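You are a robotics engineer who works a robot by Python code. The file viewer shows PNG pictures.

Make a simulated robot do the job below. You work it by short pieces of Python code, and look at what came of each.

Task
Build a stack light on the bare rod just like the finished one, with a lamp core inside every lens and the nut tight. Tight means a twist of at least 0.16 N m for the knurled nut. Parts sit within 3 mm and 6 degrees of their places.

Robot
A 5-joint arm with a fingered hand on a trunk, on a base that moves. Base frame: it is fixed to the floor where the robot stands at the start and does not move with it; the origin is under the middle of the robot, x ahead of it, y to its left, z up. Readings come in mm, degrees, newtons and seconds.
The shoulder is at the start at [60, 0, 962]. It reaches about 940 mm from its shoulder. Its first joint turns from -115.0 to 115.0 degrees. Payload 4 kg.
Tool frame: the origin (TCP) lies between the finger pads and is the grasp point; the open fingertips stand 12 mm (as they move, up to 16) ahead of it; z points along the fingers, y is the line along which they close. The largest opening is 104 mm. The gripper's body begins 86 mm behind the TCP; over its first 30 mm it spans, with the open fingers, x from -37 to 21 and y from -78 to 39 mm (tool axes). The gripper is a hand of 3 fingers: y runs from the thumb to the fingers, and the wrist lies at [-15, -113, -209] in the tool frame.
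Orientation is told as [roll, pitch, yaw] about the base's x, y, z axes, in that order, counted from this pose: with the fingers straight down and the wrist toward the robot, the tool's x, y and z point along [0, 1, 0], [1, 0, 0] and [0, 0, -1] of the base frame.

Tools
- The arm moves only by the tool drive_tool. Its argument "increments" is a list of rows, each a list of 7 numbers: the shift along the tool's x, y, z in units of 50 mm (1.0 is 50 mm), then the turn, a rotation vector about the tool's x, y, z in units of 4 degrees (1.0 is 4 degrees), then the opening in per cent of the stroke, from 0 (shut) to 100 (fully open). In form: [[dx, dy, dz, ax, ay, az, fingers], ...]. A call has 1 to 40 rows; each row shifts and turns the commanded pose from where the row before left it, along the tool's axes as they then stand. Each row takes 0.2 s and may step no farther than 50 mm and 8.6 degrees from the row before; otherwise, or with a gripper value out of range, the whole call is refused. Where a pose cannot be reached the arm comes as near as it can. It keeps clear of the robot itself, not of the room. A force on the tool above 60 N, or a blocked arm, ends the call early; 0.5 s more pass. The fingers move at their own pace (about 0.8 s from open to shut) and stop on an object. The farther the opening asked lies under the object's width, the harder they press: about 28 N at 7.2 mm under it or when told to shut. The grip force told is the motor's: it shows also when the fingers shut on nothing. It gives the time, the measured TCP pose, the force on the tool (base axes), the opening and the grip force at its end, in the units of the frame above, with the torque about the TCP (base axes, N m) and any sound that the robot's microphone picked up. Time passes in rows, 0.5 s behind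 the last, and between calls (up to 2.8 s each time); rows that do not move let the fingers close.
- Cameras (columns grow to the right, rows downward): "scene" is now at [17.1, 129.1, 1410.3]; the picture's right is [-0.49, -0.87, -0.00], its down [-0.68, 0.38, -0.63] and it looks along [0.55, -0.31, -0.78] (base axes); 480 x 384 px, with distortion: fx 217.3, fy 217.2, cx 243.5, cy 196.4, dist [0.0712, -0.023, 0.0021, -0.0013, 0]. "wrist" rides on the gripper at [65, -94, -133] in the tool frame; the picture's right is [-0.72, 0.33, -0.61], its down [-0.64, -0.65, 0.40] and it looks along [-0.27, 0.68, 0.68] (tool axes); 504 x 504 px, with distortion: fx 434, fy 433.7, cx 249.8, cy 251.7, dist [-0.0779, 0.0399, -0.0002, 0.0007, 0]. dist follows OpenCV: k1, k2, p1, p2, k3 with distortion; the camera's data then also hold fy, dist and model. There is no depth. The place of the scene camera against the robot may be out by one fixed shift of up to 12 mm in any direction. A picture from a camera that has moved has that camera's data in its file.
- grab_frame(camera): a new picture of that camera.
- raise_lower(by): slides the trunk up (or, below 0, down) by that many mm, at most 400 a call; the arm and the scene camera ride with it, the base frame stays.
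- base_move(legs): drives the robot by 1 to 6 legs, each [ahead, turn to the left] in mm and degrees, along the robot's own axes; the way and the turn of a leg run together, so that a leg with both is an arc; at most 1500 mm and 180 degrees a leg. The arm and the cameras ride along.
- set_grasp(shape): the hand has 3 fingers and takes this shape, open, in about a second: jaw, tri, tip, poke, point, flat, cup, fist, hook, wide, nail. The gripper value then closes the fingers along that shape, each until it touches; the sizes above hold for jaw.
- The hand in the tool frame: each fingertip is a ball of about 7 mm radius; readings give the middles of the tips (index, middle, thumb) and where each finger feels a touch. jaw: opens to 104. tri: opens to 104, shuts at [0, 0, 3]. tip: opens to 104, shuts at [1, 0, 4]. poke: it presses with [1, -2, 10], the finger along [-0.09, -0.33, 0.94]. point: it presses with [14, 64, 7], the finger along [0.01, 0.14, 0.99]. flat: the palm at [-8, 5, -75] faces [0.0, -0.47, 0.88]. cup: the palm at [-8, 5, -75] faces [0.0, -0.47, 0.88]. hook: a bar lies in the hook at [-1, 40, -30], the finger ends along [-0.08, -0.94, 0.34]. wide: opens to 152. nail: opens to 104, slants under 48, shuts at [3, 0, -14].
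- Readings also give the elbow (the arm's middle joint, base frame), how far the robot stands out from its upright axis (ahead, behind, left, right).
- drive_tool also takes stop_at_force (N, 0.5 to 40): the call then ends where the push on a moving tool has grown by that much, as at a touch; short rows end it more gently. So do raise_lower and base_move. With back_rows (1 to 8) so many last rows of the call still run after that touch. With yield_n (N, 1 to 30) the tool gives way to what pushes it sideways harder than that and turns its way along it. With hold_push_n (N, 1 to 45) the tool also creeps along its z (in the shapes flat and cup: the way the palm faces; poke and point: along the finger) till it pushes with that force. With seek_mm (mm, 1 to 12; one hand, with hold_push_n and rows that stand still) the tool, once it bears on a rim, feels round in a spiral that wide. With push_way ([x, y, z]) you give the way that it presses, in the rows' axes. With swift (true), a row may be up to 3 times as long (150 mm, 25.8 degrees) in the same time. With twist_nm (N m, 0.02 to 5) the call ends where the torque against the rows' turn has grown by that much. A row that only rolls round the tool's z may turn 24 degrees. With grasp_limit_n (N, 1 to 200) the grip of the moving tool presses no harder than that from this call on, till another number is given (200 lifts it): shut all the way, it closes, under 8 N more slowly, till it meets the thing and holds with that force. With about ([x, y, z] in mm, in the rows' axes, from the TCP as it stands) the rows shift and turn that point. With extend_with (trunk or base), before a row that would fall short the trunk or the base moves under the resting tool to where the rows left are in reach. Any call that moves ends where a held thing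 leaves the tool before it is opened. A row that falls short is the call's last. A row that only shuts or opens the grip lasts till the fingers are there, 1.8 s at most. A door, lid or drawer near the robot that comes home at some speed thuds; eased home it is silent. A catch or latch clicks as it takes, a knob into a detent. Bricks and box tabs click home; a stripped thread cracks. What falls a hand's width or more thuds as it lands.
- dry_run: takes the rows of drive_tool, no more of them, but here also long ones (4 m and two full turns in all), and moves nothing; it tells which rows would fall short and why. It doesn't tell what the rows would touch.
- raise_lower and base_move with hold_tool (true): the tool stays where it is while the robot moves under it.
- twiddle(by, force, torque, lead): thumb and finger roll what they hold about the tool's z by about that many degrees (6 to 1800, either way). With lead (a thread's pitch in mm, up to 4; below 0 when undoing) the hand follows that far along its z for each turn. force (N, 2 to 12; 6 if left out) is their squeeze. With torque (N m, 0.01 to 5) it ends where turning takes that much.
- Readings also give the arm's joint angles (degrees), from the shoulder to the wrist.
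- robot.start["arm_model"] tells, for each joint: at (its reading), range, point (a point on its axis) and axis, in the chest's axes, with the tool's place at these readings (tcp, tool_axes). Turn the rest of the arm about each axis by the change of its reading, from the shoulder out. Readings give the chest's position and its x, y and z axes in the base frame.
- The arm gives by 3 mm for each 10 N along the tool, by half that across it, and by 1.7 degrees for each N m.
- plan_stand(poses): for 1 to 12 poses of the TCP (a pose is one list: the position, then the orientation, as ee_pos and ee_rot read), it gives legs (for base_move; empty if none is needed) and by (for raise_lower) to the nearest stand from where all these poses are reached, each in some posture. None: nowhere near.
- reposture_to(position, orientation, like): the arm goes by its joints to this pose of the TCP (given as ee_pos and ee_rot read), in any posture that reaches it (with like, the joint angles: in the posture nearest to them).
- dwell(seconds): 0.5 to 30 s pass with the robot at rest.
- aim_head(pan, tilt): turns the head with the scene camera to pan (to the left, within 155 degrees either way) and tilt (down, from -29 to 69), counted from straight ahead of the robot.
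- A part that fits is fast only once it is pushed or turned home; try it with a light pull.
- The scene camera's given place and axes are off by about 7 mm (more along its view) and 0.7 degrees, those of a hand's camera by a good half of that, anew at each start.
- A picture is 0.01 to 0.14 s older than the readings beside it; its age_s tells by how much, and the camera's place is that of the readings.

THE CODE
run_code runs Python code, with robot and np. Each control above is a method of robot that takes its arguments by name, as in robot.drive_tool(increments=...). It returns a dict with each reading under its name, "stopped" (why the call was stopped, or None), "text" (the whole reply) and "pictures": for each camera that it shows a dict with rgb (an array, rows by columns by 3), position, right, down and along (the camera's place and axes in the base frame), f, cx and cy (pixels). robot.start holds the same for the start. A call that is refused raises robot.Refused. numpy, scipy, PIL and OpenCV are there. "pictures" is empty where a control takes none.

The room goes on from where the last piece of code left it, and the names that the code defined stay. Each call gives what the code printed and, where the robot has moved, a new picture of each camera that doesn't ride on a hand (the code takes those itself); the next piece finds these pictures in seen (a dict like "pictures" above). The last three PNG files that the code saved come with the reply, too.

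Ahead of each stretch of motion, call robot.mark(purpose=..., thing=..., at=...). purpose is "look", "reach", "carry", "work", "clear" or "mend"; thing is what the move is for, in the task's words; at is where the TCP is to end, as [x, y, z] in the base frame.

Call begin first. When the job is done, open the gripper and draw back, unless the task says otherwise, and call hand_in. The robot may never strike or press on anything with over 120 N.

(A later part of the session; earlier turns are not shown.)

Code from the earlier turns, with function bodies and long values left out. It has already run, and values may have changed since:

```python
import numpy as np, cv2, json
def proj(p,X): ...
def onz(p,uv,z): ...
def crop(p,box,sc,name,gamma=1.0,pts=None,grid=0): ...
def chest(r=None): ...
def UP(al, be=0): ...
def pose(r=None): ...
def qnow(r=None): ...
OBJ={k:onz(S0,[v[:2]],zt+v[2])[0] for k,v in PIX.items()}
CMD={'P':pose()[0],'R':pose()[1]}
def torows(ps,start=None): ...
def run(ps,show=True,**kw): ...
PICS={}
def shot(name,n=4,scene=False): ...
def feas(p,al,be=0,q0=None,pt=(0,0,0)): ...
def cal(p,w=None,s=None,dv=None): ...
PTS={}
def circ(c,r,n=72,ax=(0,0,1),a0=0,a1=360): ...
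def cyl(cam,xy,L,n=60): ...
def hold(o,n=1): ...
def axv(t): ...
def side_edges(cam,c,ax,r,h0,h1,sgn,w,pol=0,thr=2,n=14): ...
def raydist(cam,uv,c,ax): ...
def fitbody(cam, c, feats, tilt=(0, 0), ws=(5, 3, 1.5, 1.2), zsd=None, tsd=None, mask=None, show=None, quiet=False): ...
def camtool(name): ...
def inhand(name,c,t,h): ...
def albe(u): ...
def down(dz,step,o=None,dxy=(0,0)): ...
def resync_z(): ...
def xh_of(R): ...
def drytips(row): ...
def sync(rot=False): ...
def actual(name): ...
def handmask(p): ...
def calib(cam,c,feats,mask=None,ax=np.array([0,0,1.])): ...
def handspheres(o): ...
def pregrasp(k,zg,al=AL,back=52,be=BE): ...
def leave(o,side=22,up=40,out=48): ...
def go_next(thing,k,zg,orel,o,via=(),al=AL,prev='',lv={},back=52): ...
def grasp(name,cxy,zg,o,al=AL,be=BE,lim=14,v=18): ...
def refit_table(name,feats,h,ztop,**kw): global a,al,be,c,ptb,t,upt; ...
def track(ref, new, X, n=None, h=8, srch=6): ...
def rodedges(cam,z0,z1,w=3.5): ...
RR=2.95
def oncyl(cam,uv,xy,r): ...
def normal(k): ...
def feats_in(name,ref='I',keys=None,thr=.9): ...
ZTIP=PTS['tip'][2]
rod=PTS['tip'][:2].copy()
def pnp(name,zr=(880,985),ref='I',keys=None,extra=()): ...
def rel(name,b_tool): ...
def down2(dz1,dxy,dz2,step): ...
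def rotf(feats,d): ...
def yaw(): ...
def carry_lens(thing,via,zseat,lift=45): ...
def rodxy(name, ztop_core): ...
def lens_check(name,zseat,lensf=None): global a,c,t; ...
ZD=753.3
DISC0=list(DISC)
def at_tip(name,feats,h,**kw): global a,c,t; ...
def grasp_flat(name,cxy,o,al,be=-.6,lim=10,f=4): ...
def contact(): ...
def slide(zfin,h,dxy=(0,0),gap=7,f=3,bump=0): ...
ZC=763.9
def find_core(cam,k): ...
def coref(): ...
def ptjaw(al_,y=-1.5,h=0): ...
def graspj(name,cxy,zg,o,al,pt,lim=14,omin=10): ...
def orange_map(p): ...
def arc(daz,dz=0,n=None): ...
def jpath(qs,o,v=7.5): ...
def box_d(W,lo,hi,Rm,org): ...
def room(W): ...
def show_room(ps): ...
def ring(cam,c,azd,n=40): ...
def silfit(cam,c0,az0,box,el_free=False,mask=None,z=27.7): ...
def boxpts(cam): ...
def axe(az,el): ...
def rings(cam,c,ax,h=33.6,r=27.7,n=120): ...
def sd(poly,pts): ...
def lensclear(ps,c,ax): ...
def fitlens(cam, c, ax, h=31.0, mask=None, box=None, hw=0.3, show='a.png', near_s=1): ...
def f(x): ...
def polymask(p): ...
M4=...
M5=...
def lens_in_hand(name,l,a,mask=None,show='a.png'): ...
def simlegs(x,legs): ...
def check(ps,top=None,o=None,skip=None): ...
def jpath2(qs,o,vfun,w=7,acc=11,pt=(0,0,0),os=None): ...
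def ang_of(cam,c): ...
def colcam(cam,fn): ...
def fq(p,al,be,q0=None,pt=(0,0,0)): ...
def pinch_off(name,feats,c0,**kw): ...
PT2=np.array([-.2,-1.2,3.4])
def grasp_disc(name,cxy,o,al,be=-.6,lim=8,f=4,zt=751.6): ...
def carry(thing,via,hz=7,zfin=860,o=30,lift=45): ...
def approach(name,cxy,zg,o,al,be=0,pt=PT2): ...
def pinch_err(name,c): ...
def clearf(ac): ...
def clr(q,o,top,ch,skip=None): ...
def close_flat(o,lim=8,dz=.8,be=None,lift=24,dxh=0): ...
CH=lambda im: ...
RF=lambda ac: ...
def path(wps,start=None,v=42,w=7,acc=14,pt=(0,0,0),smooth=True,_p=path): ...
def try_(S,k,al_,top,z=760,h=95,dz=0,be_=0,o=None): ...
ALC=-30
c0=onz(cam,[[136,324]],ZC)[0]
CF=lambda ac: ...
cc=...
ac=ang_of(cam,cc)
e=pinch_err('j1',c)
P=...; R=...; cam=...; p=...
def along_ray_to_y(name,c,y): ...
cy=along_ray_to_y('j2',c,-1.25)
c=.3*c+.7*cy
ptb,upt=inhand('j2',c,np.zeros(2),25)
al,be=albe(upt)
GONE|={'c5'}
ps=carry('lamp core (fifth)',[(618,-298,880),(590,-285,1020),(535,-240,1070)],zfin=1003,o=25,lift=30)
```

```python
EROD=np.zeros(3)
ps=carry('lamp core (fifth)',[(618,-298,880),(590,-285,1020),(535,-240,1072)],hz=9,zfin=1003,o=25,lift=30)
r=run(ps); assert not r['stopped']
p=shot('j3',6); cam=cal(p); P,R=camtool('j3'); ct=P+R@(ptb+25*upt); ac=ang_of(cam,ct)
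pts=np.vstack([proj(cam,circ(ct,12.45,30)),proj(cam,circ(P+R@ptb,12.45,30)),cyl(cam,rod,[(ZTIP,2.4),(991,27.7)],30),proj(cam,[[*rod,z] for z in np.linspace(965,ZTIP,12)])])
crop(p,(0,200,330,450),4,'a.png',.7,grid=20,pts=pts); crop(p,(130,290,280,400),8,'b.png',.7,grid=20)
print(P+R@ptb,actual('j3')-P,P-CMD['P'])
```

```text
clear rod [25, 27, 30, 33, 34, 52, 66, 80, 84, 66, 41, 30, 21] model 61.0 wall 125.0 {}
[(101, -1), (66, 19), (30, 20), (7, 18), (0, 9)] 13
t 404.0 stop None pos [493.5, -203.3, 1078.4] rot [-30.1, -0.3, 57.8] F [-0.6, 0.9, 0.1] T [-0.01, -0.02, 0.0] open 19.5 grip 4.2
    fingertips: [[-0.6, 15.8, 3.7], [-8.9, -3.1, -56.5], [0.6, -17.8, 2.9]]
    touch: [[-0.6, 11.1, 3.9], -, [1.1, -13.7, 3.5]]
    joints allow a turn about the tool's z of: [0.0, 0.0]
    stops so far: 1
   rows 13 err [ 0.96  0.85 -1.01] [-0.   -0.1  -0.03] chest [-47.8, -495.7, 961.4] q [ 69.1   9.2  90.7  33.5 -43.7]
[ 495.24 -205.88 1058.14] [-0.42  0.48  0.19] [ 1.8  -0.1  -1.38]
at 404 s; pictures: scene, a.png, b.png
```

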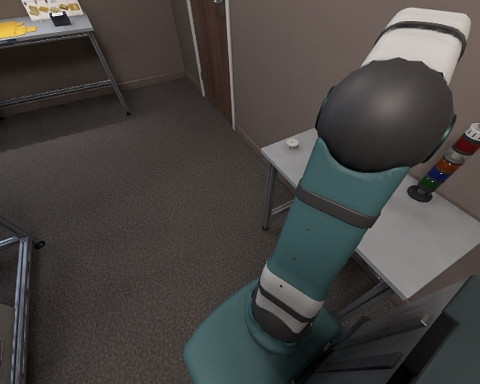

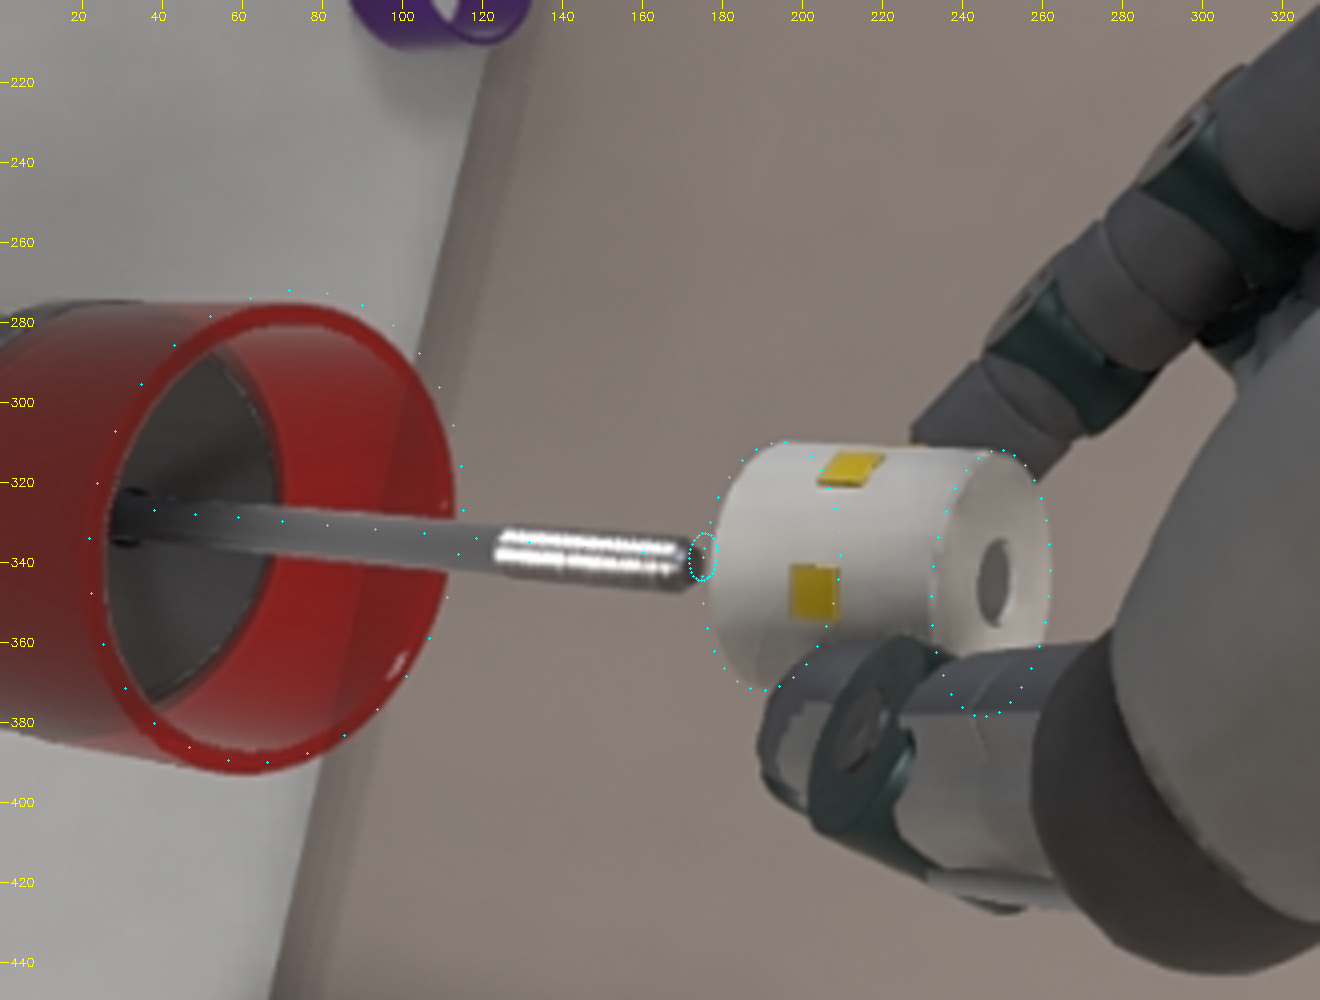

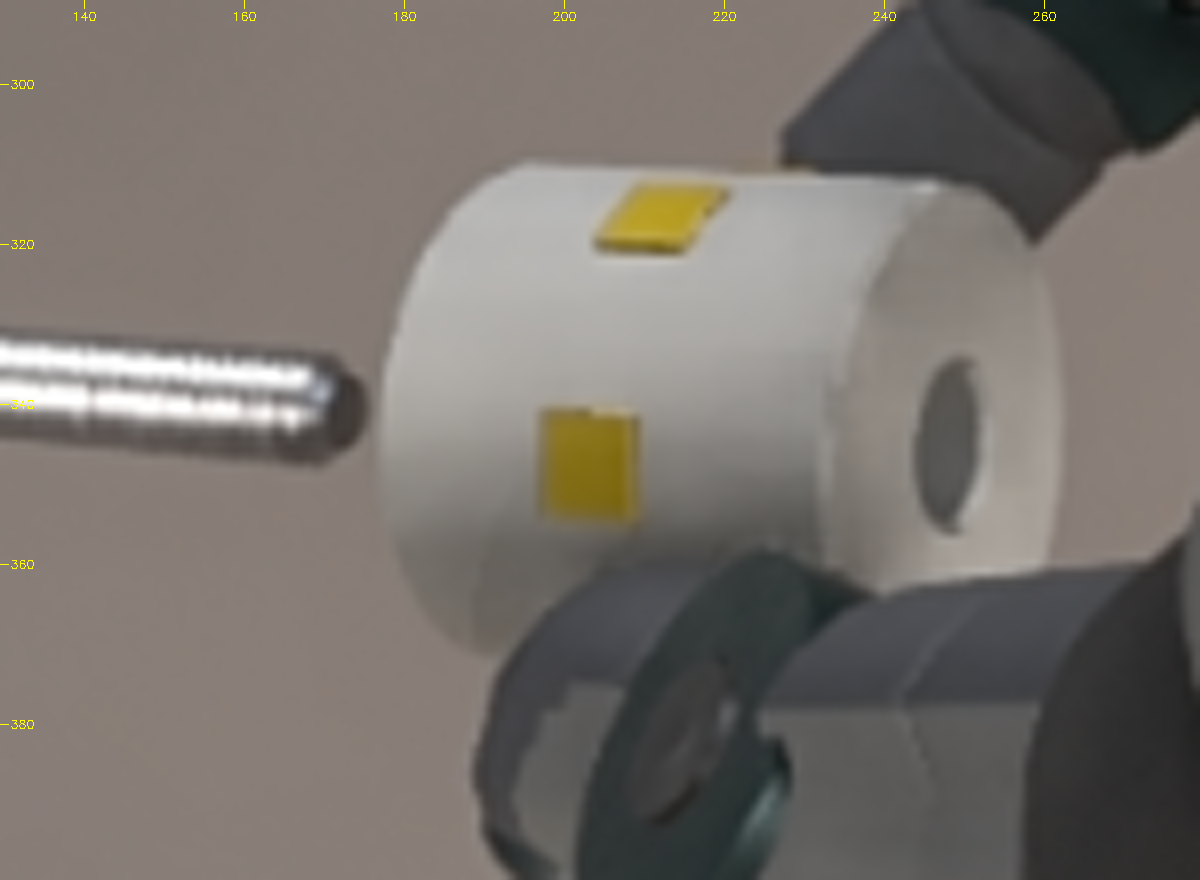

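```python
Mth=polymask([(186,392),(190,372),(203,358),(226,355),(240,361),(262,358),(280,350),(330,350),(330,450),(186,450)])
CF2=lambda ac:[('c',0,12.45,ac+95,ac+265,-1),('c',0,3.8,0,360,1),('c',-25,12.45,ac-85,ac+85,-1),('s',12.45,-23,-15,1,-1),('s',12.45,-23,-15,-1,-1),('s',12.45,-7,-1,1,-1),('s',12.45,-7,-1,-1,-1)]
c,t=fitbody(cam,ct,CF2(ac),ws=(2.5,1.5,1.2),tsd=1,mask=Mth,show='a.png'); a=inhand('j3',c,t,25); print(a,albe(a[1]),ptb)
camr=colcam(cam,lambda im:(im[...,0]-im[...,1])/(im.sum(2)+30)*400)
cl_,tl=fitbody(camr,np.r_[rod+[0,-1.2],991],[('c',0,27.7,0,360,-1),('c',0,24.9,0,360,1)],ws=(2.5,1.5,1.2),tsd=.15,show='b.png',mask=polymask([(20,320),(120,326),(120,345),(20,338)]))
E=[side_edges(cam,np.r_[rod+[0,-1.1],0],np.array([0,0,1.]),RR,1030,1047,sg,2.5,0,3,n=24) for sg in(1,-1)]
b=c-25*axv(t); print('core bottom',b)
print([np.median(np.abs(raydist(cam,e_,b,np.array([0,0,1.])))).round(2) for e_ in E],[len(e_) for e_ in E])
print('tip at ZTIP ->',onz(cam,[[172.3,340.6]],ZTIP+(P-actual('j3'))[2]))
```

```text
fit c [ 499.15 -205.34 1081.09] tilt [-1.35 -0.33] sd [0.16 0.05 0.09 0.16 0.13] n [32, 31, 35, 0, 14, 0, 14] res 0.113
(array([ 6.65,  1.94, 21.52]), array([-0.49, -0.01, -0.87])) (np.float64(-29.223470517967012), np.float64(-0.6460296876863478)) [ 8.59 -1.02 18.  ]
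fit c [ 494.31 -207.21  988.58] tilt [-0.23  0.04] sd [0.13 0.02 0.14 0.1  0.09] n [82, 50] res 0.124
core bottom [ 499.74 -205.19 1056.1 ]
[np.float64(4.19), np.float64(1.02)] [24, 24]
tip at ZTIP -> [[ 491.7  -206.76 1050.33]]
at 404 s; pictures: a.png, b.png
```

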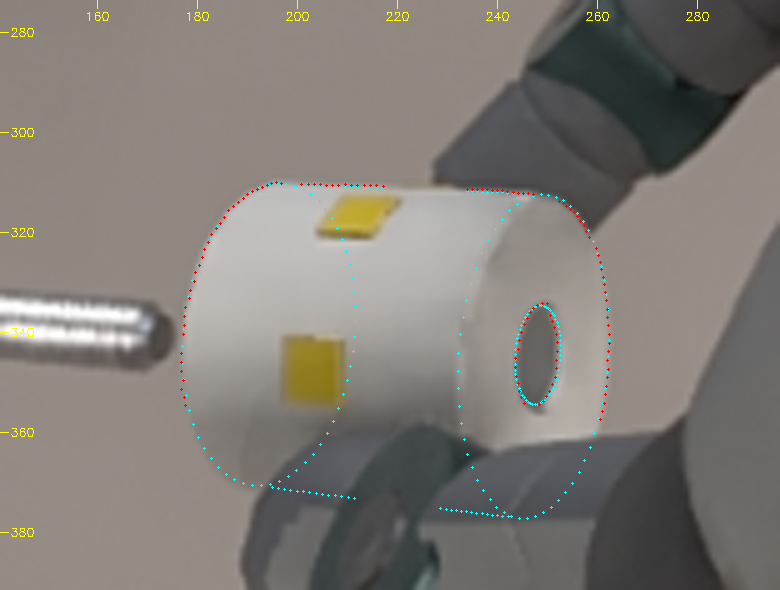

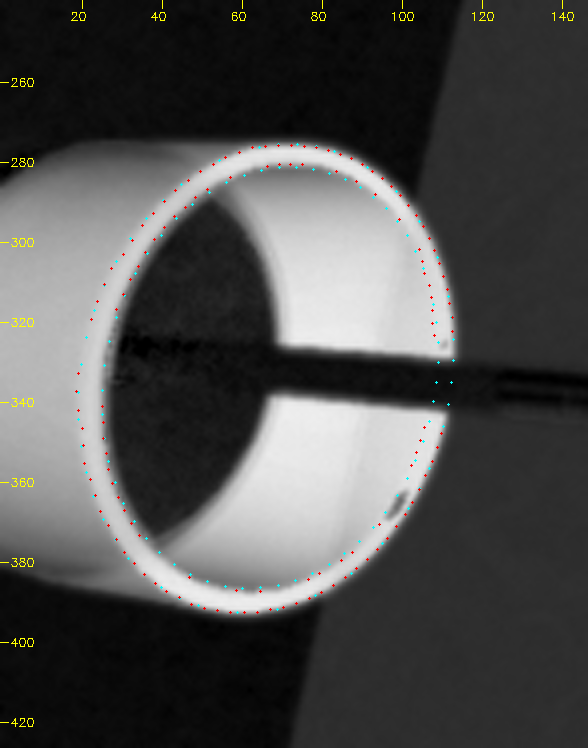

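```python
r=run(down(5,2.5,dxy=(-1.85,-1.7))); assert not r['stopped']
def side_offset(name,feats,h,yt,mask,z0=1030,z1=1045):
    p=shot(name,6); cam=cal(p); P,R=camtool(name); ct=P+R@(ptb+h*upt)
    c,t=fitbody(cam,ct,feats(ang_of(cam,ct)),ws=(2.5,1.5,1.2),tsd=.3,mask=mask,show='a.png')
    if yt is not None: c=along_ray_to_y(name,c,yt)
    b=c-h*axv(t*0); print('bottom (camera gauge)',b,'by readings',b+actual(name)-P)
    v=(b-cam['position'])[:2]; v/=np.linalg.norm(v); l=np.array([-v[1],v[0]])
    cl_,tl=fitbody(cam,np.r_[b[:2],1000],[('s',RR,2,22,1,0),('s',RR,2,22,-1,0)],ws=(5,2.5,1.5),tsd=.02,zsd=.01,quiet=True)
    d=(cl_-cam['position'])[:2]; lat=(d@l)*np.linalg.norm((b-cam['position'])[:2])/(d@v)
    print('rod is',round(lat,2),'along l',l,'; depth by readings',round((rod-(b+actual(name)-P)[:2])@v,2),'v',v)
    return lat*l,v
lat,v=side_offset('j4',CF2,25,-1.0,Mth)
crop(PICS['j4'],(100,290,280,400),7,'b.png',.7,grid=20)
```

```text
t 404.9 stop None pos [491.5, -204.7, 1073.5] rot [-30.1, -0.3, 57.7] F [0.4, -0.6, 0.9] T [0.0, 0.0, -0.02] open 19.5 grip 5.0
    fingertips: [[-0.6, 15.8, 3.7], [-8.9, -3.1, -56.5], [0.6, -17.8, 2.9]]
    touch: [[-0.1, 11.4, 4.0], -, [1.1, -13.2, 2.8]]
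    joints allow a turn about the tool's z of: [0.0, 0.0]
    stops so far: 1
   rows 2 err [ 0.81  1.15 -0.91] [-0.   -0.1  -0.05] chest [-47.7, -495.6, 961.4] q [ 69.2   8.8  92.   32.7 -43.7]
fit c [ 496.18 -206.45 1076.47] tilt [-1.01 -0.26] sd [0.15 0.04 0.09 0.13 0.13] n [31, 34, 36, 0, 14, 0, 14] res 0.12
bottom (camera gauge) [ 492.03 -206.77 1053.54] by readings [ 491.98 -206.48 1053.66]
rod is 0.01 along l [-0.08  1.  ] ; depth by readings 1.44 v [1.   0.08]
at 405 s; pictures: scene, a.png, b.png
```

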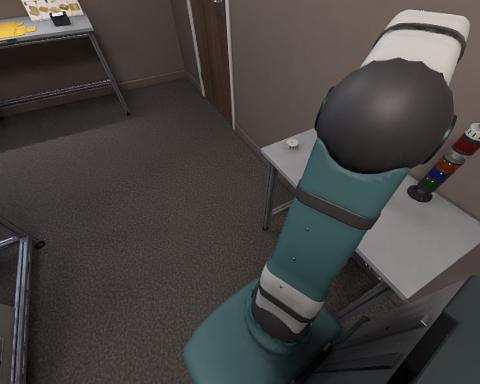

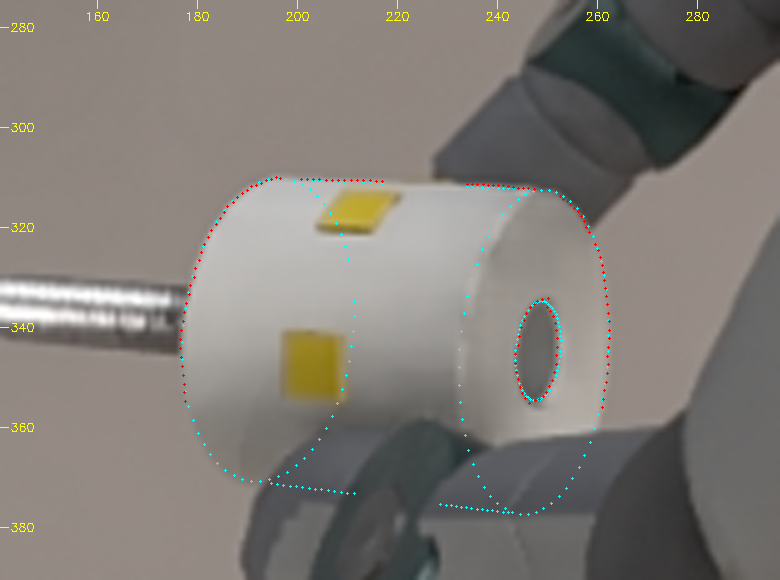

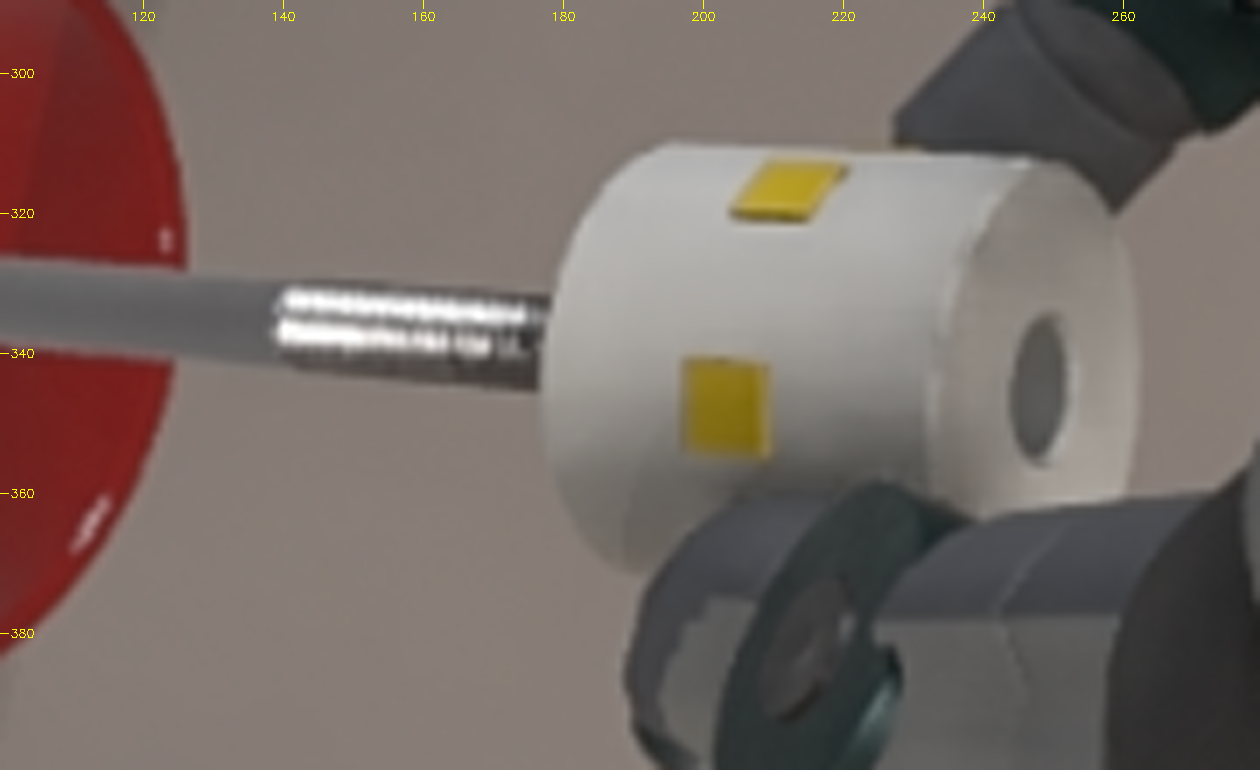

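```python
r=run(down2(2,np.array([.6,0.]),32,3.6),stop_at_force=2.5)
if r['stopped']: sync()
p=shot('j5',3); crop(p,(100,270,330,420),5,'b.png',.7,grid=20)
```

```text
t 407.5 stop None pos [492.2, -205.8, 1040.4] rot [-30.1, -0.2, 57.7] F [0.0, -0.8, -0.2] T [0.0, 0.01, -0.02] open 19.3 grip 5.2
    fingertips: [[-0.6, 15.8, 3.7], [-8.9, -3.1, -56.5], [0.6, -17.8, 2.9]]
    touch: [[0.8, 11.4, 4.4], -, [0.9, -12.5, 2.4]]
    joints allow a turn about the tool's z of: [0.0, 0.0]
    stops so far: 1
   rows 11 err [ 0.91  0.05 -0.01] [-0.09 -0.04 -0.02] chest [-47.9, -495.7, 961.4] q [ 69.2   9.4  96.6  27.5 -43.7]
at 408 s; pictures: scene, b.png
```

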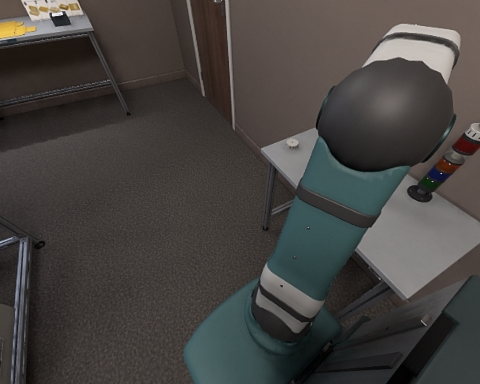

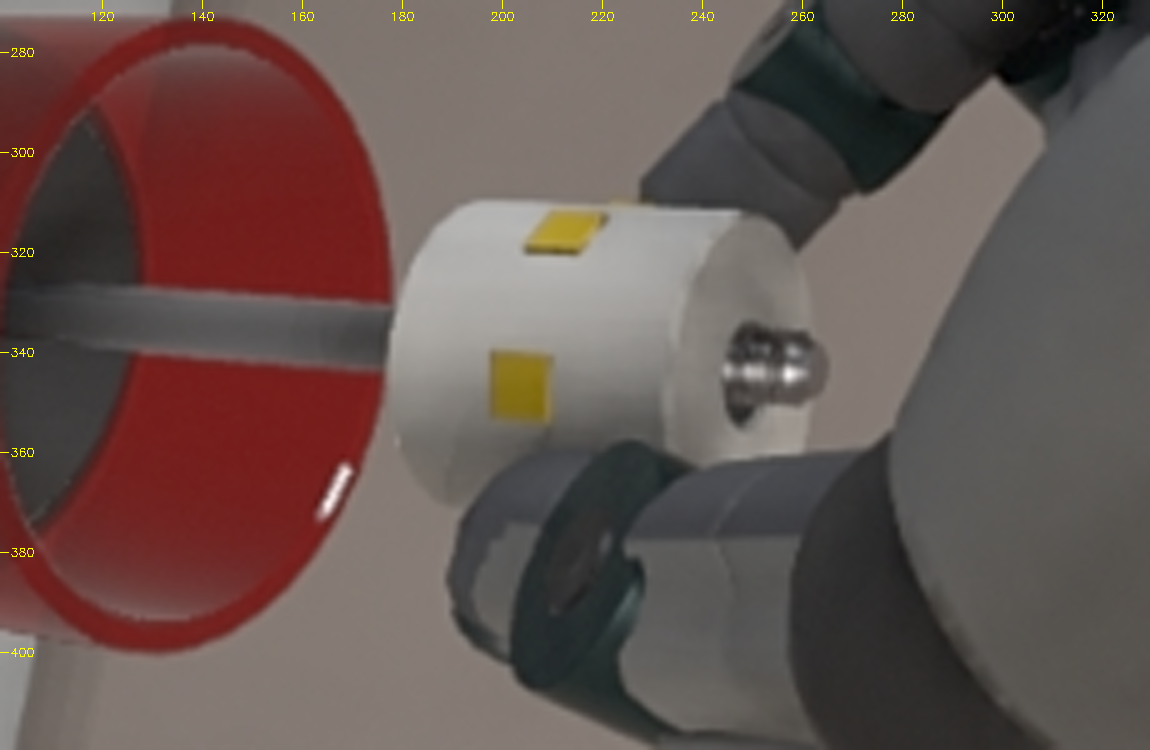

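```python
print('core centre by readings',pose()[0]+pose()[1]@(ptb+17*upt),'cmd',CMD['P']+CMD['R']@(ptb+17*upt))
ptm=ptb+17*upt; s0=CMD['P']+CMD['R']@ptm; dz=CMD['P'][2]-1004.5
ps=path([(s0[0],s0[1]+.5,s0[2]-dz,al,be,0,14)],pt=ptm,acc=7); check(ps,o=22,top=991)
r=run(ps); assert not r['stopped']
robot.mark(purpose='clear',thing='lamp core (fifth)',at=[float(v) for v in CMD['P']-50*CMD['R'][:,2]])
r=run(hold(33,1)); assert not r['stopped']
p=shot('j6',3); crop(p,(80,250,330,440),5,'b.png',.7,grid=20)
```

```text
core centre by readings [ 493.03 -207.44 1037.51] cmd [ 492.11 -207.49 1037.51]
clear rod [6, 6, 4, 2] model 213.0 wall 259.0 {}
t 408.7 stop None pos [492.7, -206.4, 1004.4] rot [-30.1, -0.2, 57.7] F [0.2, -0.5, 0.0] T [0.02, 0.0, 0.0] open 19.3 grip 4.5
    fingertips: [[-0.6, 15.8, 3.7], [-8.9, -3.1, -56.5], [0.6, -17.8, 2.9]]
    touch: [[0.1, 11.1, 4.1], -, [0.5, -12.2, 2.3]]
    joints allow a turn about the tool's z of: [0.0, 0.0]
    stops so far: 1
   rows 4 err [ 1.41 -1.04 -0.1 ] [-0.09 -0.04 -0.06] chest [-47.9, -495.6, 961.4] q [ 69.3  10.9 100.7  21.9 -43.7]
t 410.0 stop None pos [492.0, -205.7, 1005.4] rot [-30.3, -0.4, 57.7] F [-6.0, 1.7, 1.3] T [-0.1, -0.23, 0.02] open 33.7 grip 0.0
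    mean force: [-1.47, 0.77, 0.04]
    fingertips: [[-0.5, 24.0, 4.1], [-9.2, -4.9, -49.9], [0.4, -25.9, 2.6]]
    touch: [-, [-15.6, 1.7, -29.9], -]
    joints allow a turn about the tool's z of: [0.0, 0.0]
    stops so far: 1
   rows 1 err [ 0.71 -0.34  0.9 ] [-0.02 -0.32 -0.06] chest [-49.3, -495.3, 961.3] q [ 69.3  10.7 100.9  21.8 -43.9]
at 410 s; pictures: scene, b.png
```

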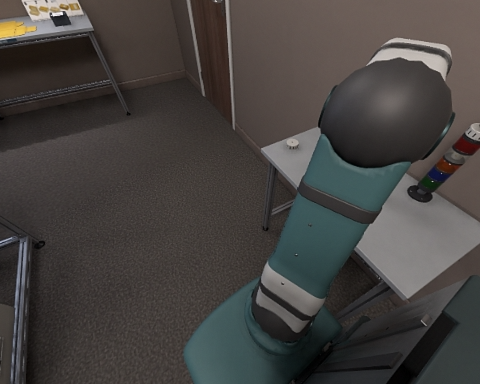

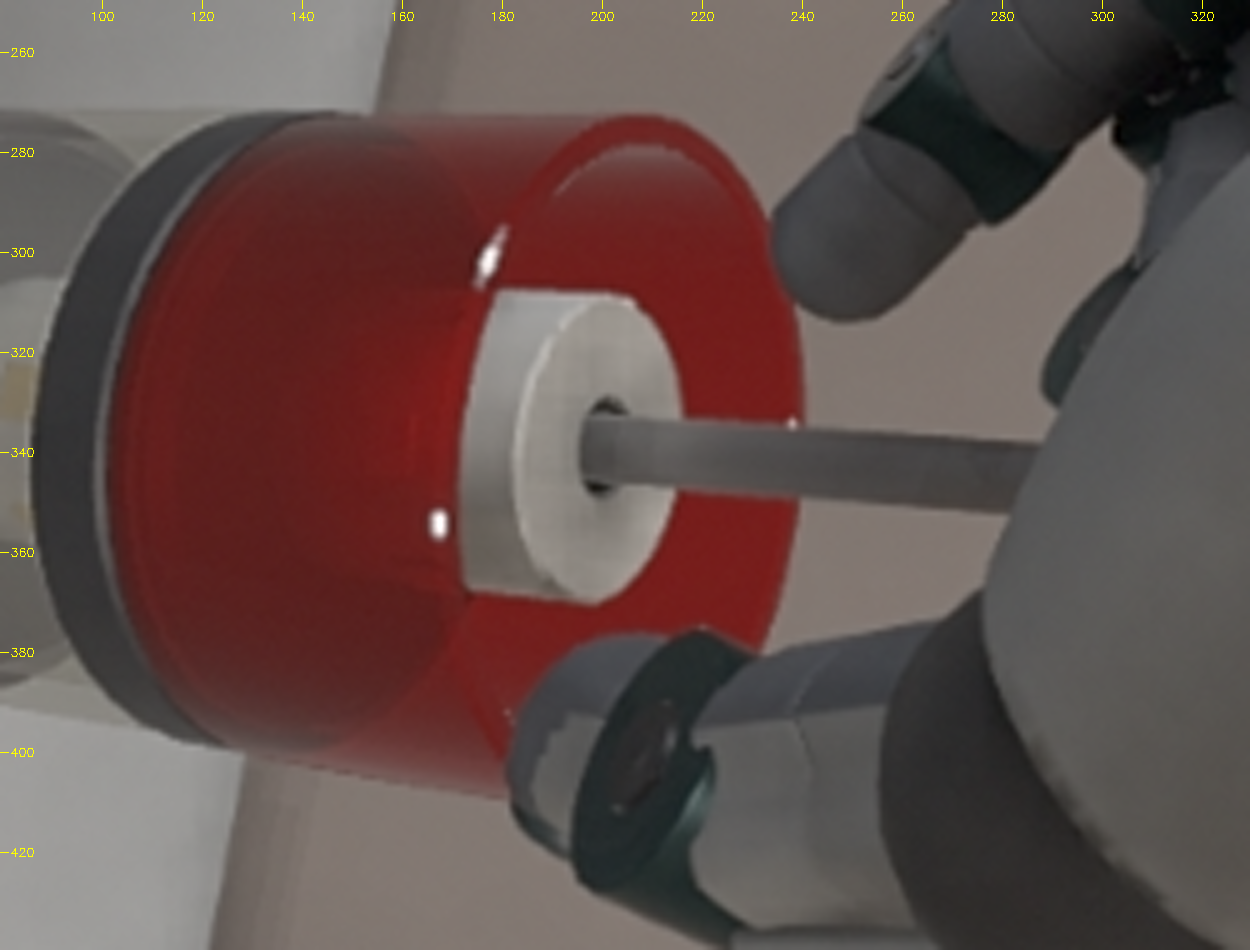

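```python
S1=chest()[0]+chest()[1]@[60,0,0]
for a_ in(10,14,18,22):
    print(a_,[clr(feas((*OBJ['d2'][:2],z),a_,0,np.array([60,50,70,10,25.]),PT2)[2],o,992,None,'d2') for z,o in((749,76),(775,56),(800,80),(860,56))])
ALD=16
Pg,Rg,qg=feas((*OBJ['d2'][:2],749),ALD,-.2,np.array([60,50,70,10,25.]),PT2)
pg=Pg+[0,0,46]-6*xh_of(Rg)
s0=CMD['P'].copy(); xh=xh_of(CMD['R']); q=qnow(); qs=[]
for p_,a_ in[(s0+14*xh+[0,0,8],-30),(s0+42*xh+[0,12,26],-27),((475,-95,1010),-10),((540,-20,900),10),(pg+[-2,2,30],ALD),(pg,ALD)]:
    q=feas(p_,a_,0,q)[2]; qs.append(q)
ps=jpath2(qs,50,lambda p:20 if np.linalg.norm(p-s0)<30 else 42 if p[2]>860 else 26,os=[33,38,60,78,78,78])
check(ps,skip='d2'); print(len(ps),pg,Pg)
```

```text
10 [(19, 264, 55, -1), (20, 264, 69, 24), (25, 264, 69, 49), (48, 264, 111, 109)]
14 [(17, 262, 53, -1), (17, 262, 68, 24), (21, 262, 68, 49), (44, 262, 111, 109)]
18 [(15, 261, 52, -1), (15, 261, 67, 24), (18, 261, 67, 49), (41, 261, 110, 109)]
22 [(13, 256, 53, -1), (13, 256, 68, 24), (15, 256, 67, 49), (38, 256, 110, 109)]
clear rod [7, 16, 32, 48, 52, 56, 65, 80, 85, 83, 75, 60, 46, 29, 18, 14] model 222.0 wall 132.0 {}
16 [569.27 -26.07 798.32] [568.09 -20.19 752.32]
at 410 s; pictures: none, as the robot has not moved
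```

```python
pg=Pg+[0,0,46]
qs[-2]=feas(pg+[-2,3,30],ALD,0,qs[-2])[2]; qs[-1]=feas(pg,ALD,0,qs[-1])[2]
ps=jpath2(qs,50,lambda p:20 if np.linalg.norm(p-s0)<30 else 42 if p[2]>860 else 26,os=[33,38,60,78,78,78]); check(ps,skip='d2')
robot.mark(purpose='reach',thing='black disc (fifth)',at=[float(v) for v in Pg])
r=run(ps); assert not r['stopped']
p=shot('j7',4,scene=True); cam=cal(p)
crop(p,(0,0,504,504),2,'a.png',.7,grid=50,pts=proj(cam,circ(np.r_[OBJ['d2'][:2],750],28,40)))
ac=ang_of(cam,OBJ['d2']); print(ac,yaw())
DF=lambda ac:rotf(DISC0,ac-126)
cd,t=fitbody(cam,np.r_[OBJ['d2'][:2],ZD],DF(ac),ws=(9,5,3,1.5,1.2),zsd=.3,tsd=.3,show='b.png')
print(camtool('j7')[0]-CMD['P'],actual('j7')-CMD['P'])
```

```text
clear rod [7, 15, 32, 48, 52, 56, 65, 80, 86, 83, 76, 62, 50, 34, 22, 18] model 222.0 wall 133.0 {}
t 413.7 stop None pos [567.5, -20.5, 797.2] rot [15.9, -0.1, 11.7] F [-1.0, -0.2, -1.6] T [0.03, 0.03, -0.03] open 83.6 grip 0.0
    fingertips: [[0.6, 48.0, 3.9], [-9.2, -4.1, -47.3], [-0.5, -48.4, 3.5]]
    joints allow a turn about the tool's z of: [0.0, 0.0]
    stops so far: 1
   rows 16 err [-0.59 -0.31 -1.12] [-0.08 -0.12  0.29] chest [-49.0, -495.6, 961.5] q [62.  51.7 68.9 19.5 25.3]
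177.10209888472005 11.412781881236038
fit c [567.02 -20.68 752.87] tilt [-0.16 -0.23] sd [0.09 0.02 0.16 0.11 0.12] n [33, 84, 50] res 0.052
[ 0.66 -1.1  -0.06] [ 0.04 -0.71 -0.59]
at 414 s; pictures: scene, a.png, b.png
```

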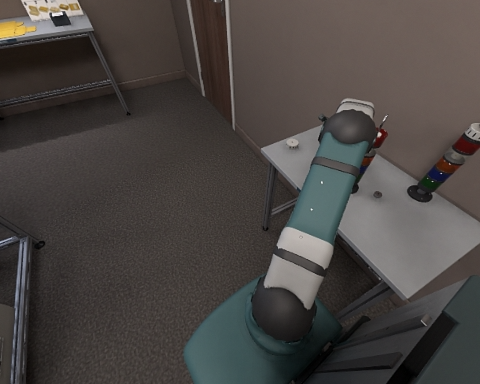

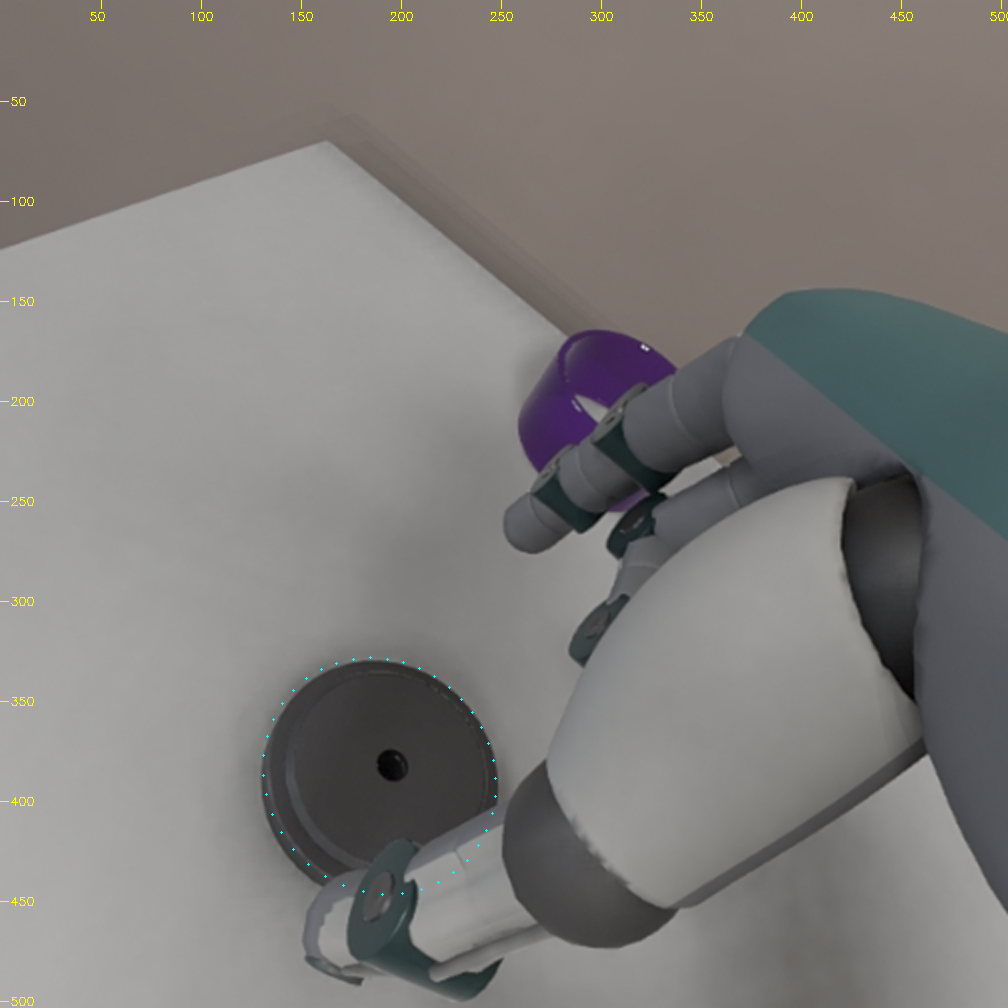

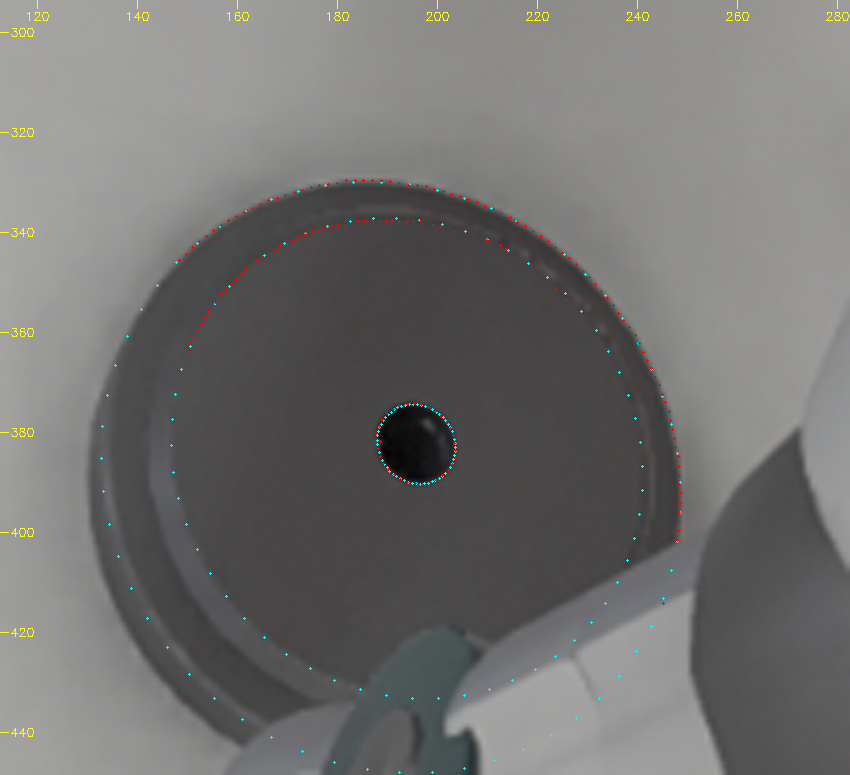

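```python
r=grasp_disc('j7',cd,70,ALD,be=-.3)
shot('j8',3); P,R=camtool('j8'); cam=cal(PICS['j8']); ac=ang_of(cam,cd)
c,t=pinch_off('j8',DF(ac),np.r_[cd[:2],ZD],zsd=.3,tsd=.3,mask=M4); e=pinch_err('j8',c)
assert abs(e)<3.5
r=close_flat(70,dxh=e if abs(e)>1.3 else 0,dz=.7)
shot('j9',3); P,R=camtool('j9'); c,t=pinch_off('j9',DF(ac),P+R@(PT2+4*UP(ALD)),tsd=2,show='a.png',mask=M5); contact()
```

```text
t 416.3 stop stopped in row 4: the force on the tool changed by as much as was asked; the commanded pose now lies on the row's line, as far along as the tool got pos [568.9, -20.1, 752.9] rot [15.9, 0.0, 11.7] F [-1.4, -0.2, 0.7] T [-0.01, 0.04, -0.02] open 69.8 grip 0.0
    fingertips: [[-0.4, 43.7, 3.6], [-8.8, -3.3, -47.2], [-0.1, -43.8, 2.9]]
    touch: [-, -, [-6.5, -47.9, 11.0]]
    joints allow a turn about the tool's z of: [0.0, 0.0]
    stops so far: 1
    stopped in row 4: the force on the tool changed by as much as was asked; the commanded pose now lies on the row's line, as far along as the tool got
   rows 4 err [ 1.2  -0.03  5.98] [-0.04 -0.31  0.32] chest [-49.1, -495.5, 961.5] q [61.9 55.9 68.9 15.3 25.3]
j8 centre xh 0.2 y -0.9 | tips xh [0.6 0.7] h [-4.5 -3.7] albe [15.7 -0. ] c [566.23 -20.32 753.15]
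centre off the pinch line -0.5 y -0.9
open 48.3 8.3 [-0.5, -0.1, 2.9]
t 419.8 stop None pos [568.9, -19.4, 774.3] rot [15.9, 0.0, 11.7] F [-0.3, -0.1, -0.4] T [-0.01, -0.03, 0.01] open 47.6 grip 7.9
    fingertips: [[0.0, 27.2, 3.9], [-8.7, -2.9, -57.7], [0.3, -36.6, 3.1]]
    touch: [[-0.3, 22.9, 4.3], -, [0.4, -31.1, 2.7]]
    joints allow a turn about the tool's z of: [0.0, 0.0]
    stops so far: 1
   rows 3 err [ 0.64  0.26 -0.6 ] [-0.04 -0.31  0.33] chest [-49.1, -495.6, 961.5] q [61.9 53.9 68.7 17.7 25.3]
j9 centre xh 1.3 y -5.8 | tips xh [1.3 1.3] h [-6.3 -8.5] albe [19.2  2.8] c [562.01 -19.98 780.5 ]
finger 0 centre h -3.8 touch h rel -0.5; finger 2 centre h -2.9 touch h rel 0.4;
at 420 s; pictures: scene, a.png
```

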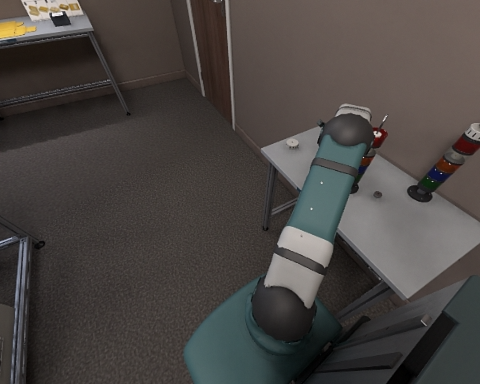

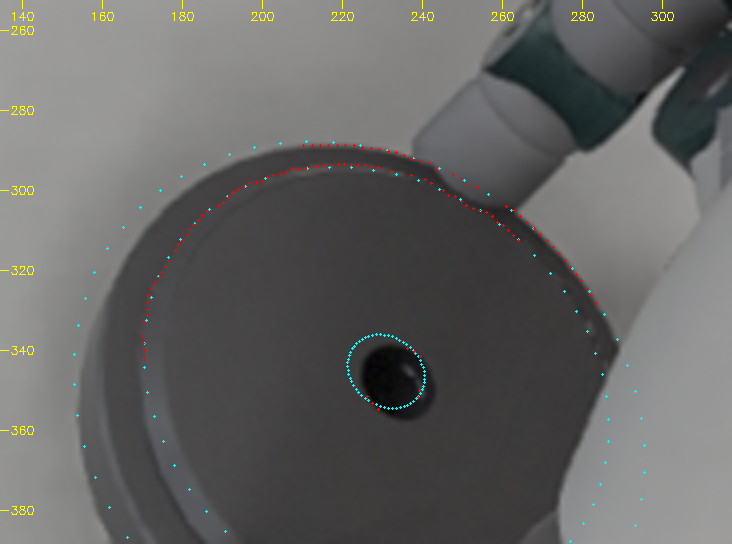

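```python
cam=cal(PICS['j9']); c,t=fitbody(cam,P+R@(PT2+[0,-3,0]+4.3*UP(ALD)),DF(ac),ws=(3,2,1.5,1.2),tsd=2,mask=M5,show='a.png'); pinch_err('j9',c)
ptb,upt=inhand('j9',c,t,13.7); al,be=albe(upt); print(ptb,al,be)
GONE|={'d2'}
EROD=np.array([1.,1.,0])
ps=carry('black disc (fifth)',[(560,-15,880),(540,-60,1010),(512,-145,1070)],zfin=1001,o=50,lift=30,hz=8)
```

```text
fit c [557.59 -20.95 787.16] tilt [4.28 1.61] sd [0.17 0.03 0.26 0.15 0.21] n [32, 33, 70] res 0.138
centre off the pinch line 0.71 y -10.3
[  0.45 -11.39   3.09] 16.58728851549737 4.473776558536565
clear rod [17, 18, 25, 44, 55, 68, 71, 76, 80, 75, 45, 21, 14, 11] model 173.0 wall 141.0 {}
[(97, 9), (59, 19), (26, 18), (5, 16), (1, 8)] 14
at 420 s; pictures: a.png
```

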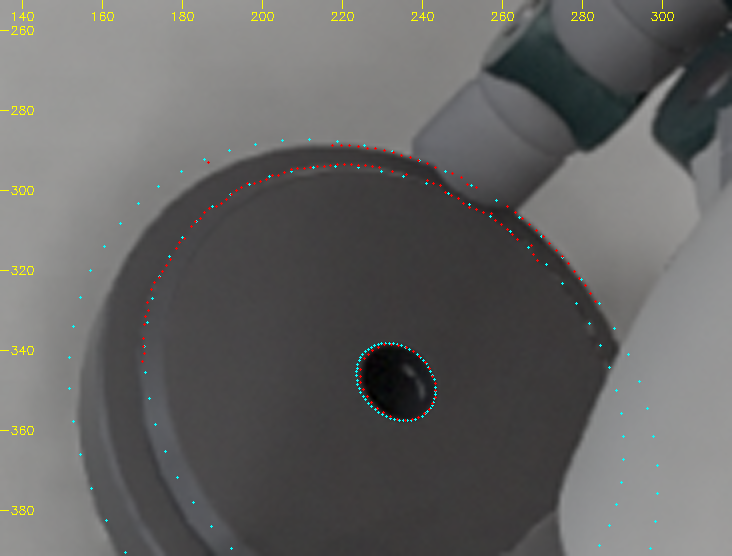

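```python
DF2=lambda ac:[('c',0,3.75,0,360,1),('c',-3.6,28.01,ac+100,ac+270,1)]
Mf=M5|polymask([(236,280),(270,280),(270,312),(236,312)])
c,t=fitbody(cam,P+R@(PT2+[0,-3,0]+4.3*UP(ALD)),DF2(ac),ws=(4,2,1.5,1.2),tsd=1,mask=Mf,show='a.png'); pinch_err('j9',c)
ptb,upt=inhand('j9',c,t,13.7); al,be=albe(upt); print(ptb,al,be)
ps=carry('black disc (fifth)',[(560,-15,880),(540,-60,1010),(512,-145,1070)],zfin=1001,o=50,lift=30,hz=8)
```

```text
fit c [564.18 -21.66 776.96] tilt [0.31 0.18] sd [0.23 0.05 0.36 0.18 0.19] n [33, 40] res 0.04
centre off the pinch line -1.31 y -4.0
[-4.15 -4.07 12.42] 15.980692594933737 0.29716718694977107
clear rod [18, 24, 39, 52, 68, 79, 83, 91, 92, 79, 51, 32, 27, 23] model 179.0 wall 141.0 {}
[(94, 10), (57, 19), (25, 18), (5, 16), (1, 8)] 14
at 420 s; pictures: a.png
```

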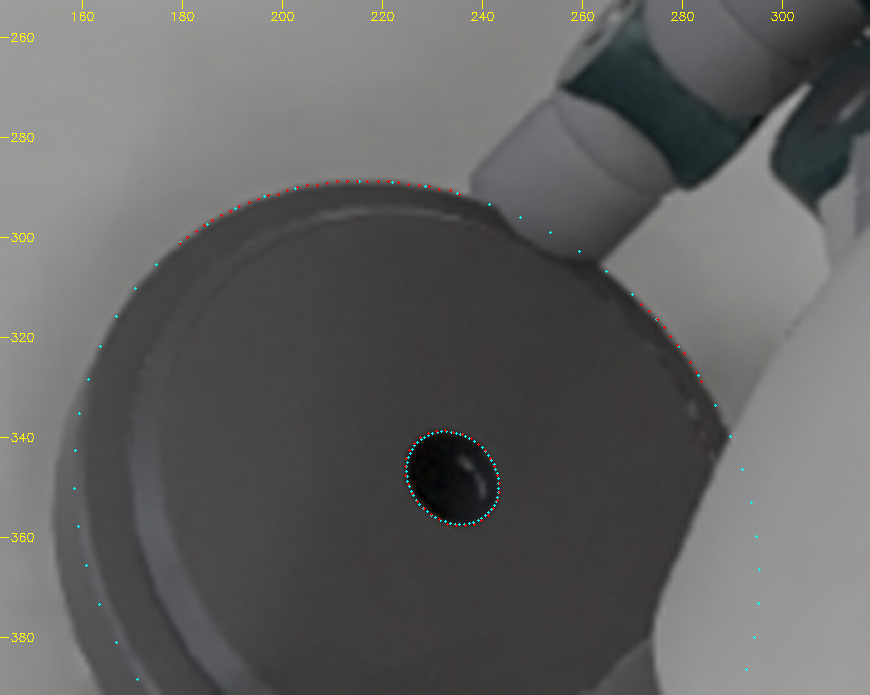

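```python
EROD=np.array([0.2,0.8,0])
ps=carry('black disc (fifth)',[(560,-15,880),(540,-60,1010),(512,-145,1070)],zfin=1001,o=50,lift=30,hz=8)
r=run(ps); assert not r['stopped']
p=shot('k1',6); cam=cal(p); P,R=camtool('k1'); ct=P+R@(ptb+13.7*upt); ac=ang_of(cam,ct)
c,t=fitbody(cam,ct,DF2(ac),ws=(3,2,1.5,1.2),tsd=1,mask=Mf,show='b.png'); a=inhand('k1',c,t,13.7); print(a,albe(a[1]))
print('bottom cam',P+R@a[0],'readings',pose()[0]+pose()[1]@a[0],'cmd',CMD['P']+CMD['R']@a[0])
pts=np.vstack([cyl(cam,rod,[(991,27.7),(958.6,28),(750,42)],60),proj(cam,[PTS[k] for k in PTS])])
crop(p,(0,0,504,504),2,'a.png',.7,grid=50,pts=pts)
```

```text
clear rod [18, 24, 39, 52, 68, 79, 83, 91, 92, 79, 51, 32, 27, 22] model 178.0 wall 141.0 {}
[(95, 10), (57, 19), (26, 18), (5, 16), (0, 8)] 14
t 423.0 stop None pos [497.3, -207.1, 1069.7] rot [15.9, -0.4, 0.0] F [0.3, -1.1, -0.1] T [-0.01, 0.01, 0.02] open 47.4 grip 7.9
    fingertips: [[0.0, 27.2, 3.9], [-8.7, -2.9, -57.7], [0.3, -36.6, 3.1]]
    touch: [[0.5, 22.8, 4.7], -, [0.1, -31.0, 2.7]]
    joints allow a turn about the tool's z of: [0.0, 0.0]
    stops so far: 1
   rows 14 err [ 0.13 -1.08 -1.92] [-0.08 -0.1   0.05] chest [-49.3, -495.6, 961.5] q [73.6 11.8 87.4 40.6 25.1]
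fit c [ 494.43 -206.41 1070.99] tilt [-0.07  0.01] sd [0.24 0.06 0.37 0.21 0.17] n [33, 40] res 0.038
(array([-4.18, -3.91, 12.46]), array([ 0.27,  0.01, -0.96])) (np.float64(15.826099858206168), np.float64(0.3663109667098498))
bottom cam [ 494.44 -206.41 1057.29] readings [ 493.48 -207.7  1056.55] cmd [ 493.33 -206.6  1058.47]
at 423 s; pictures: scene, b.png, a.png
```

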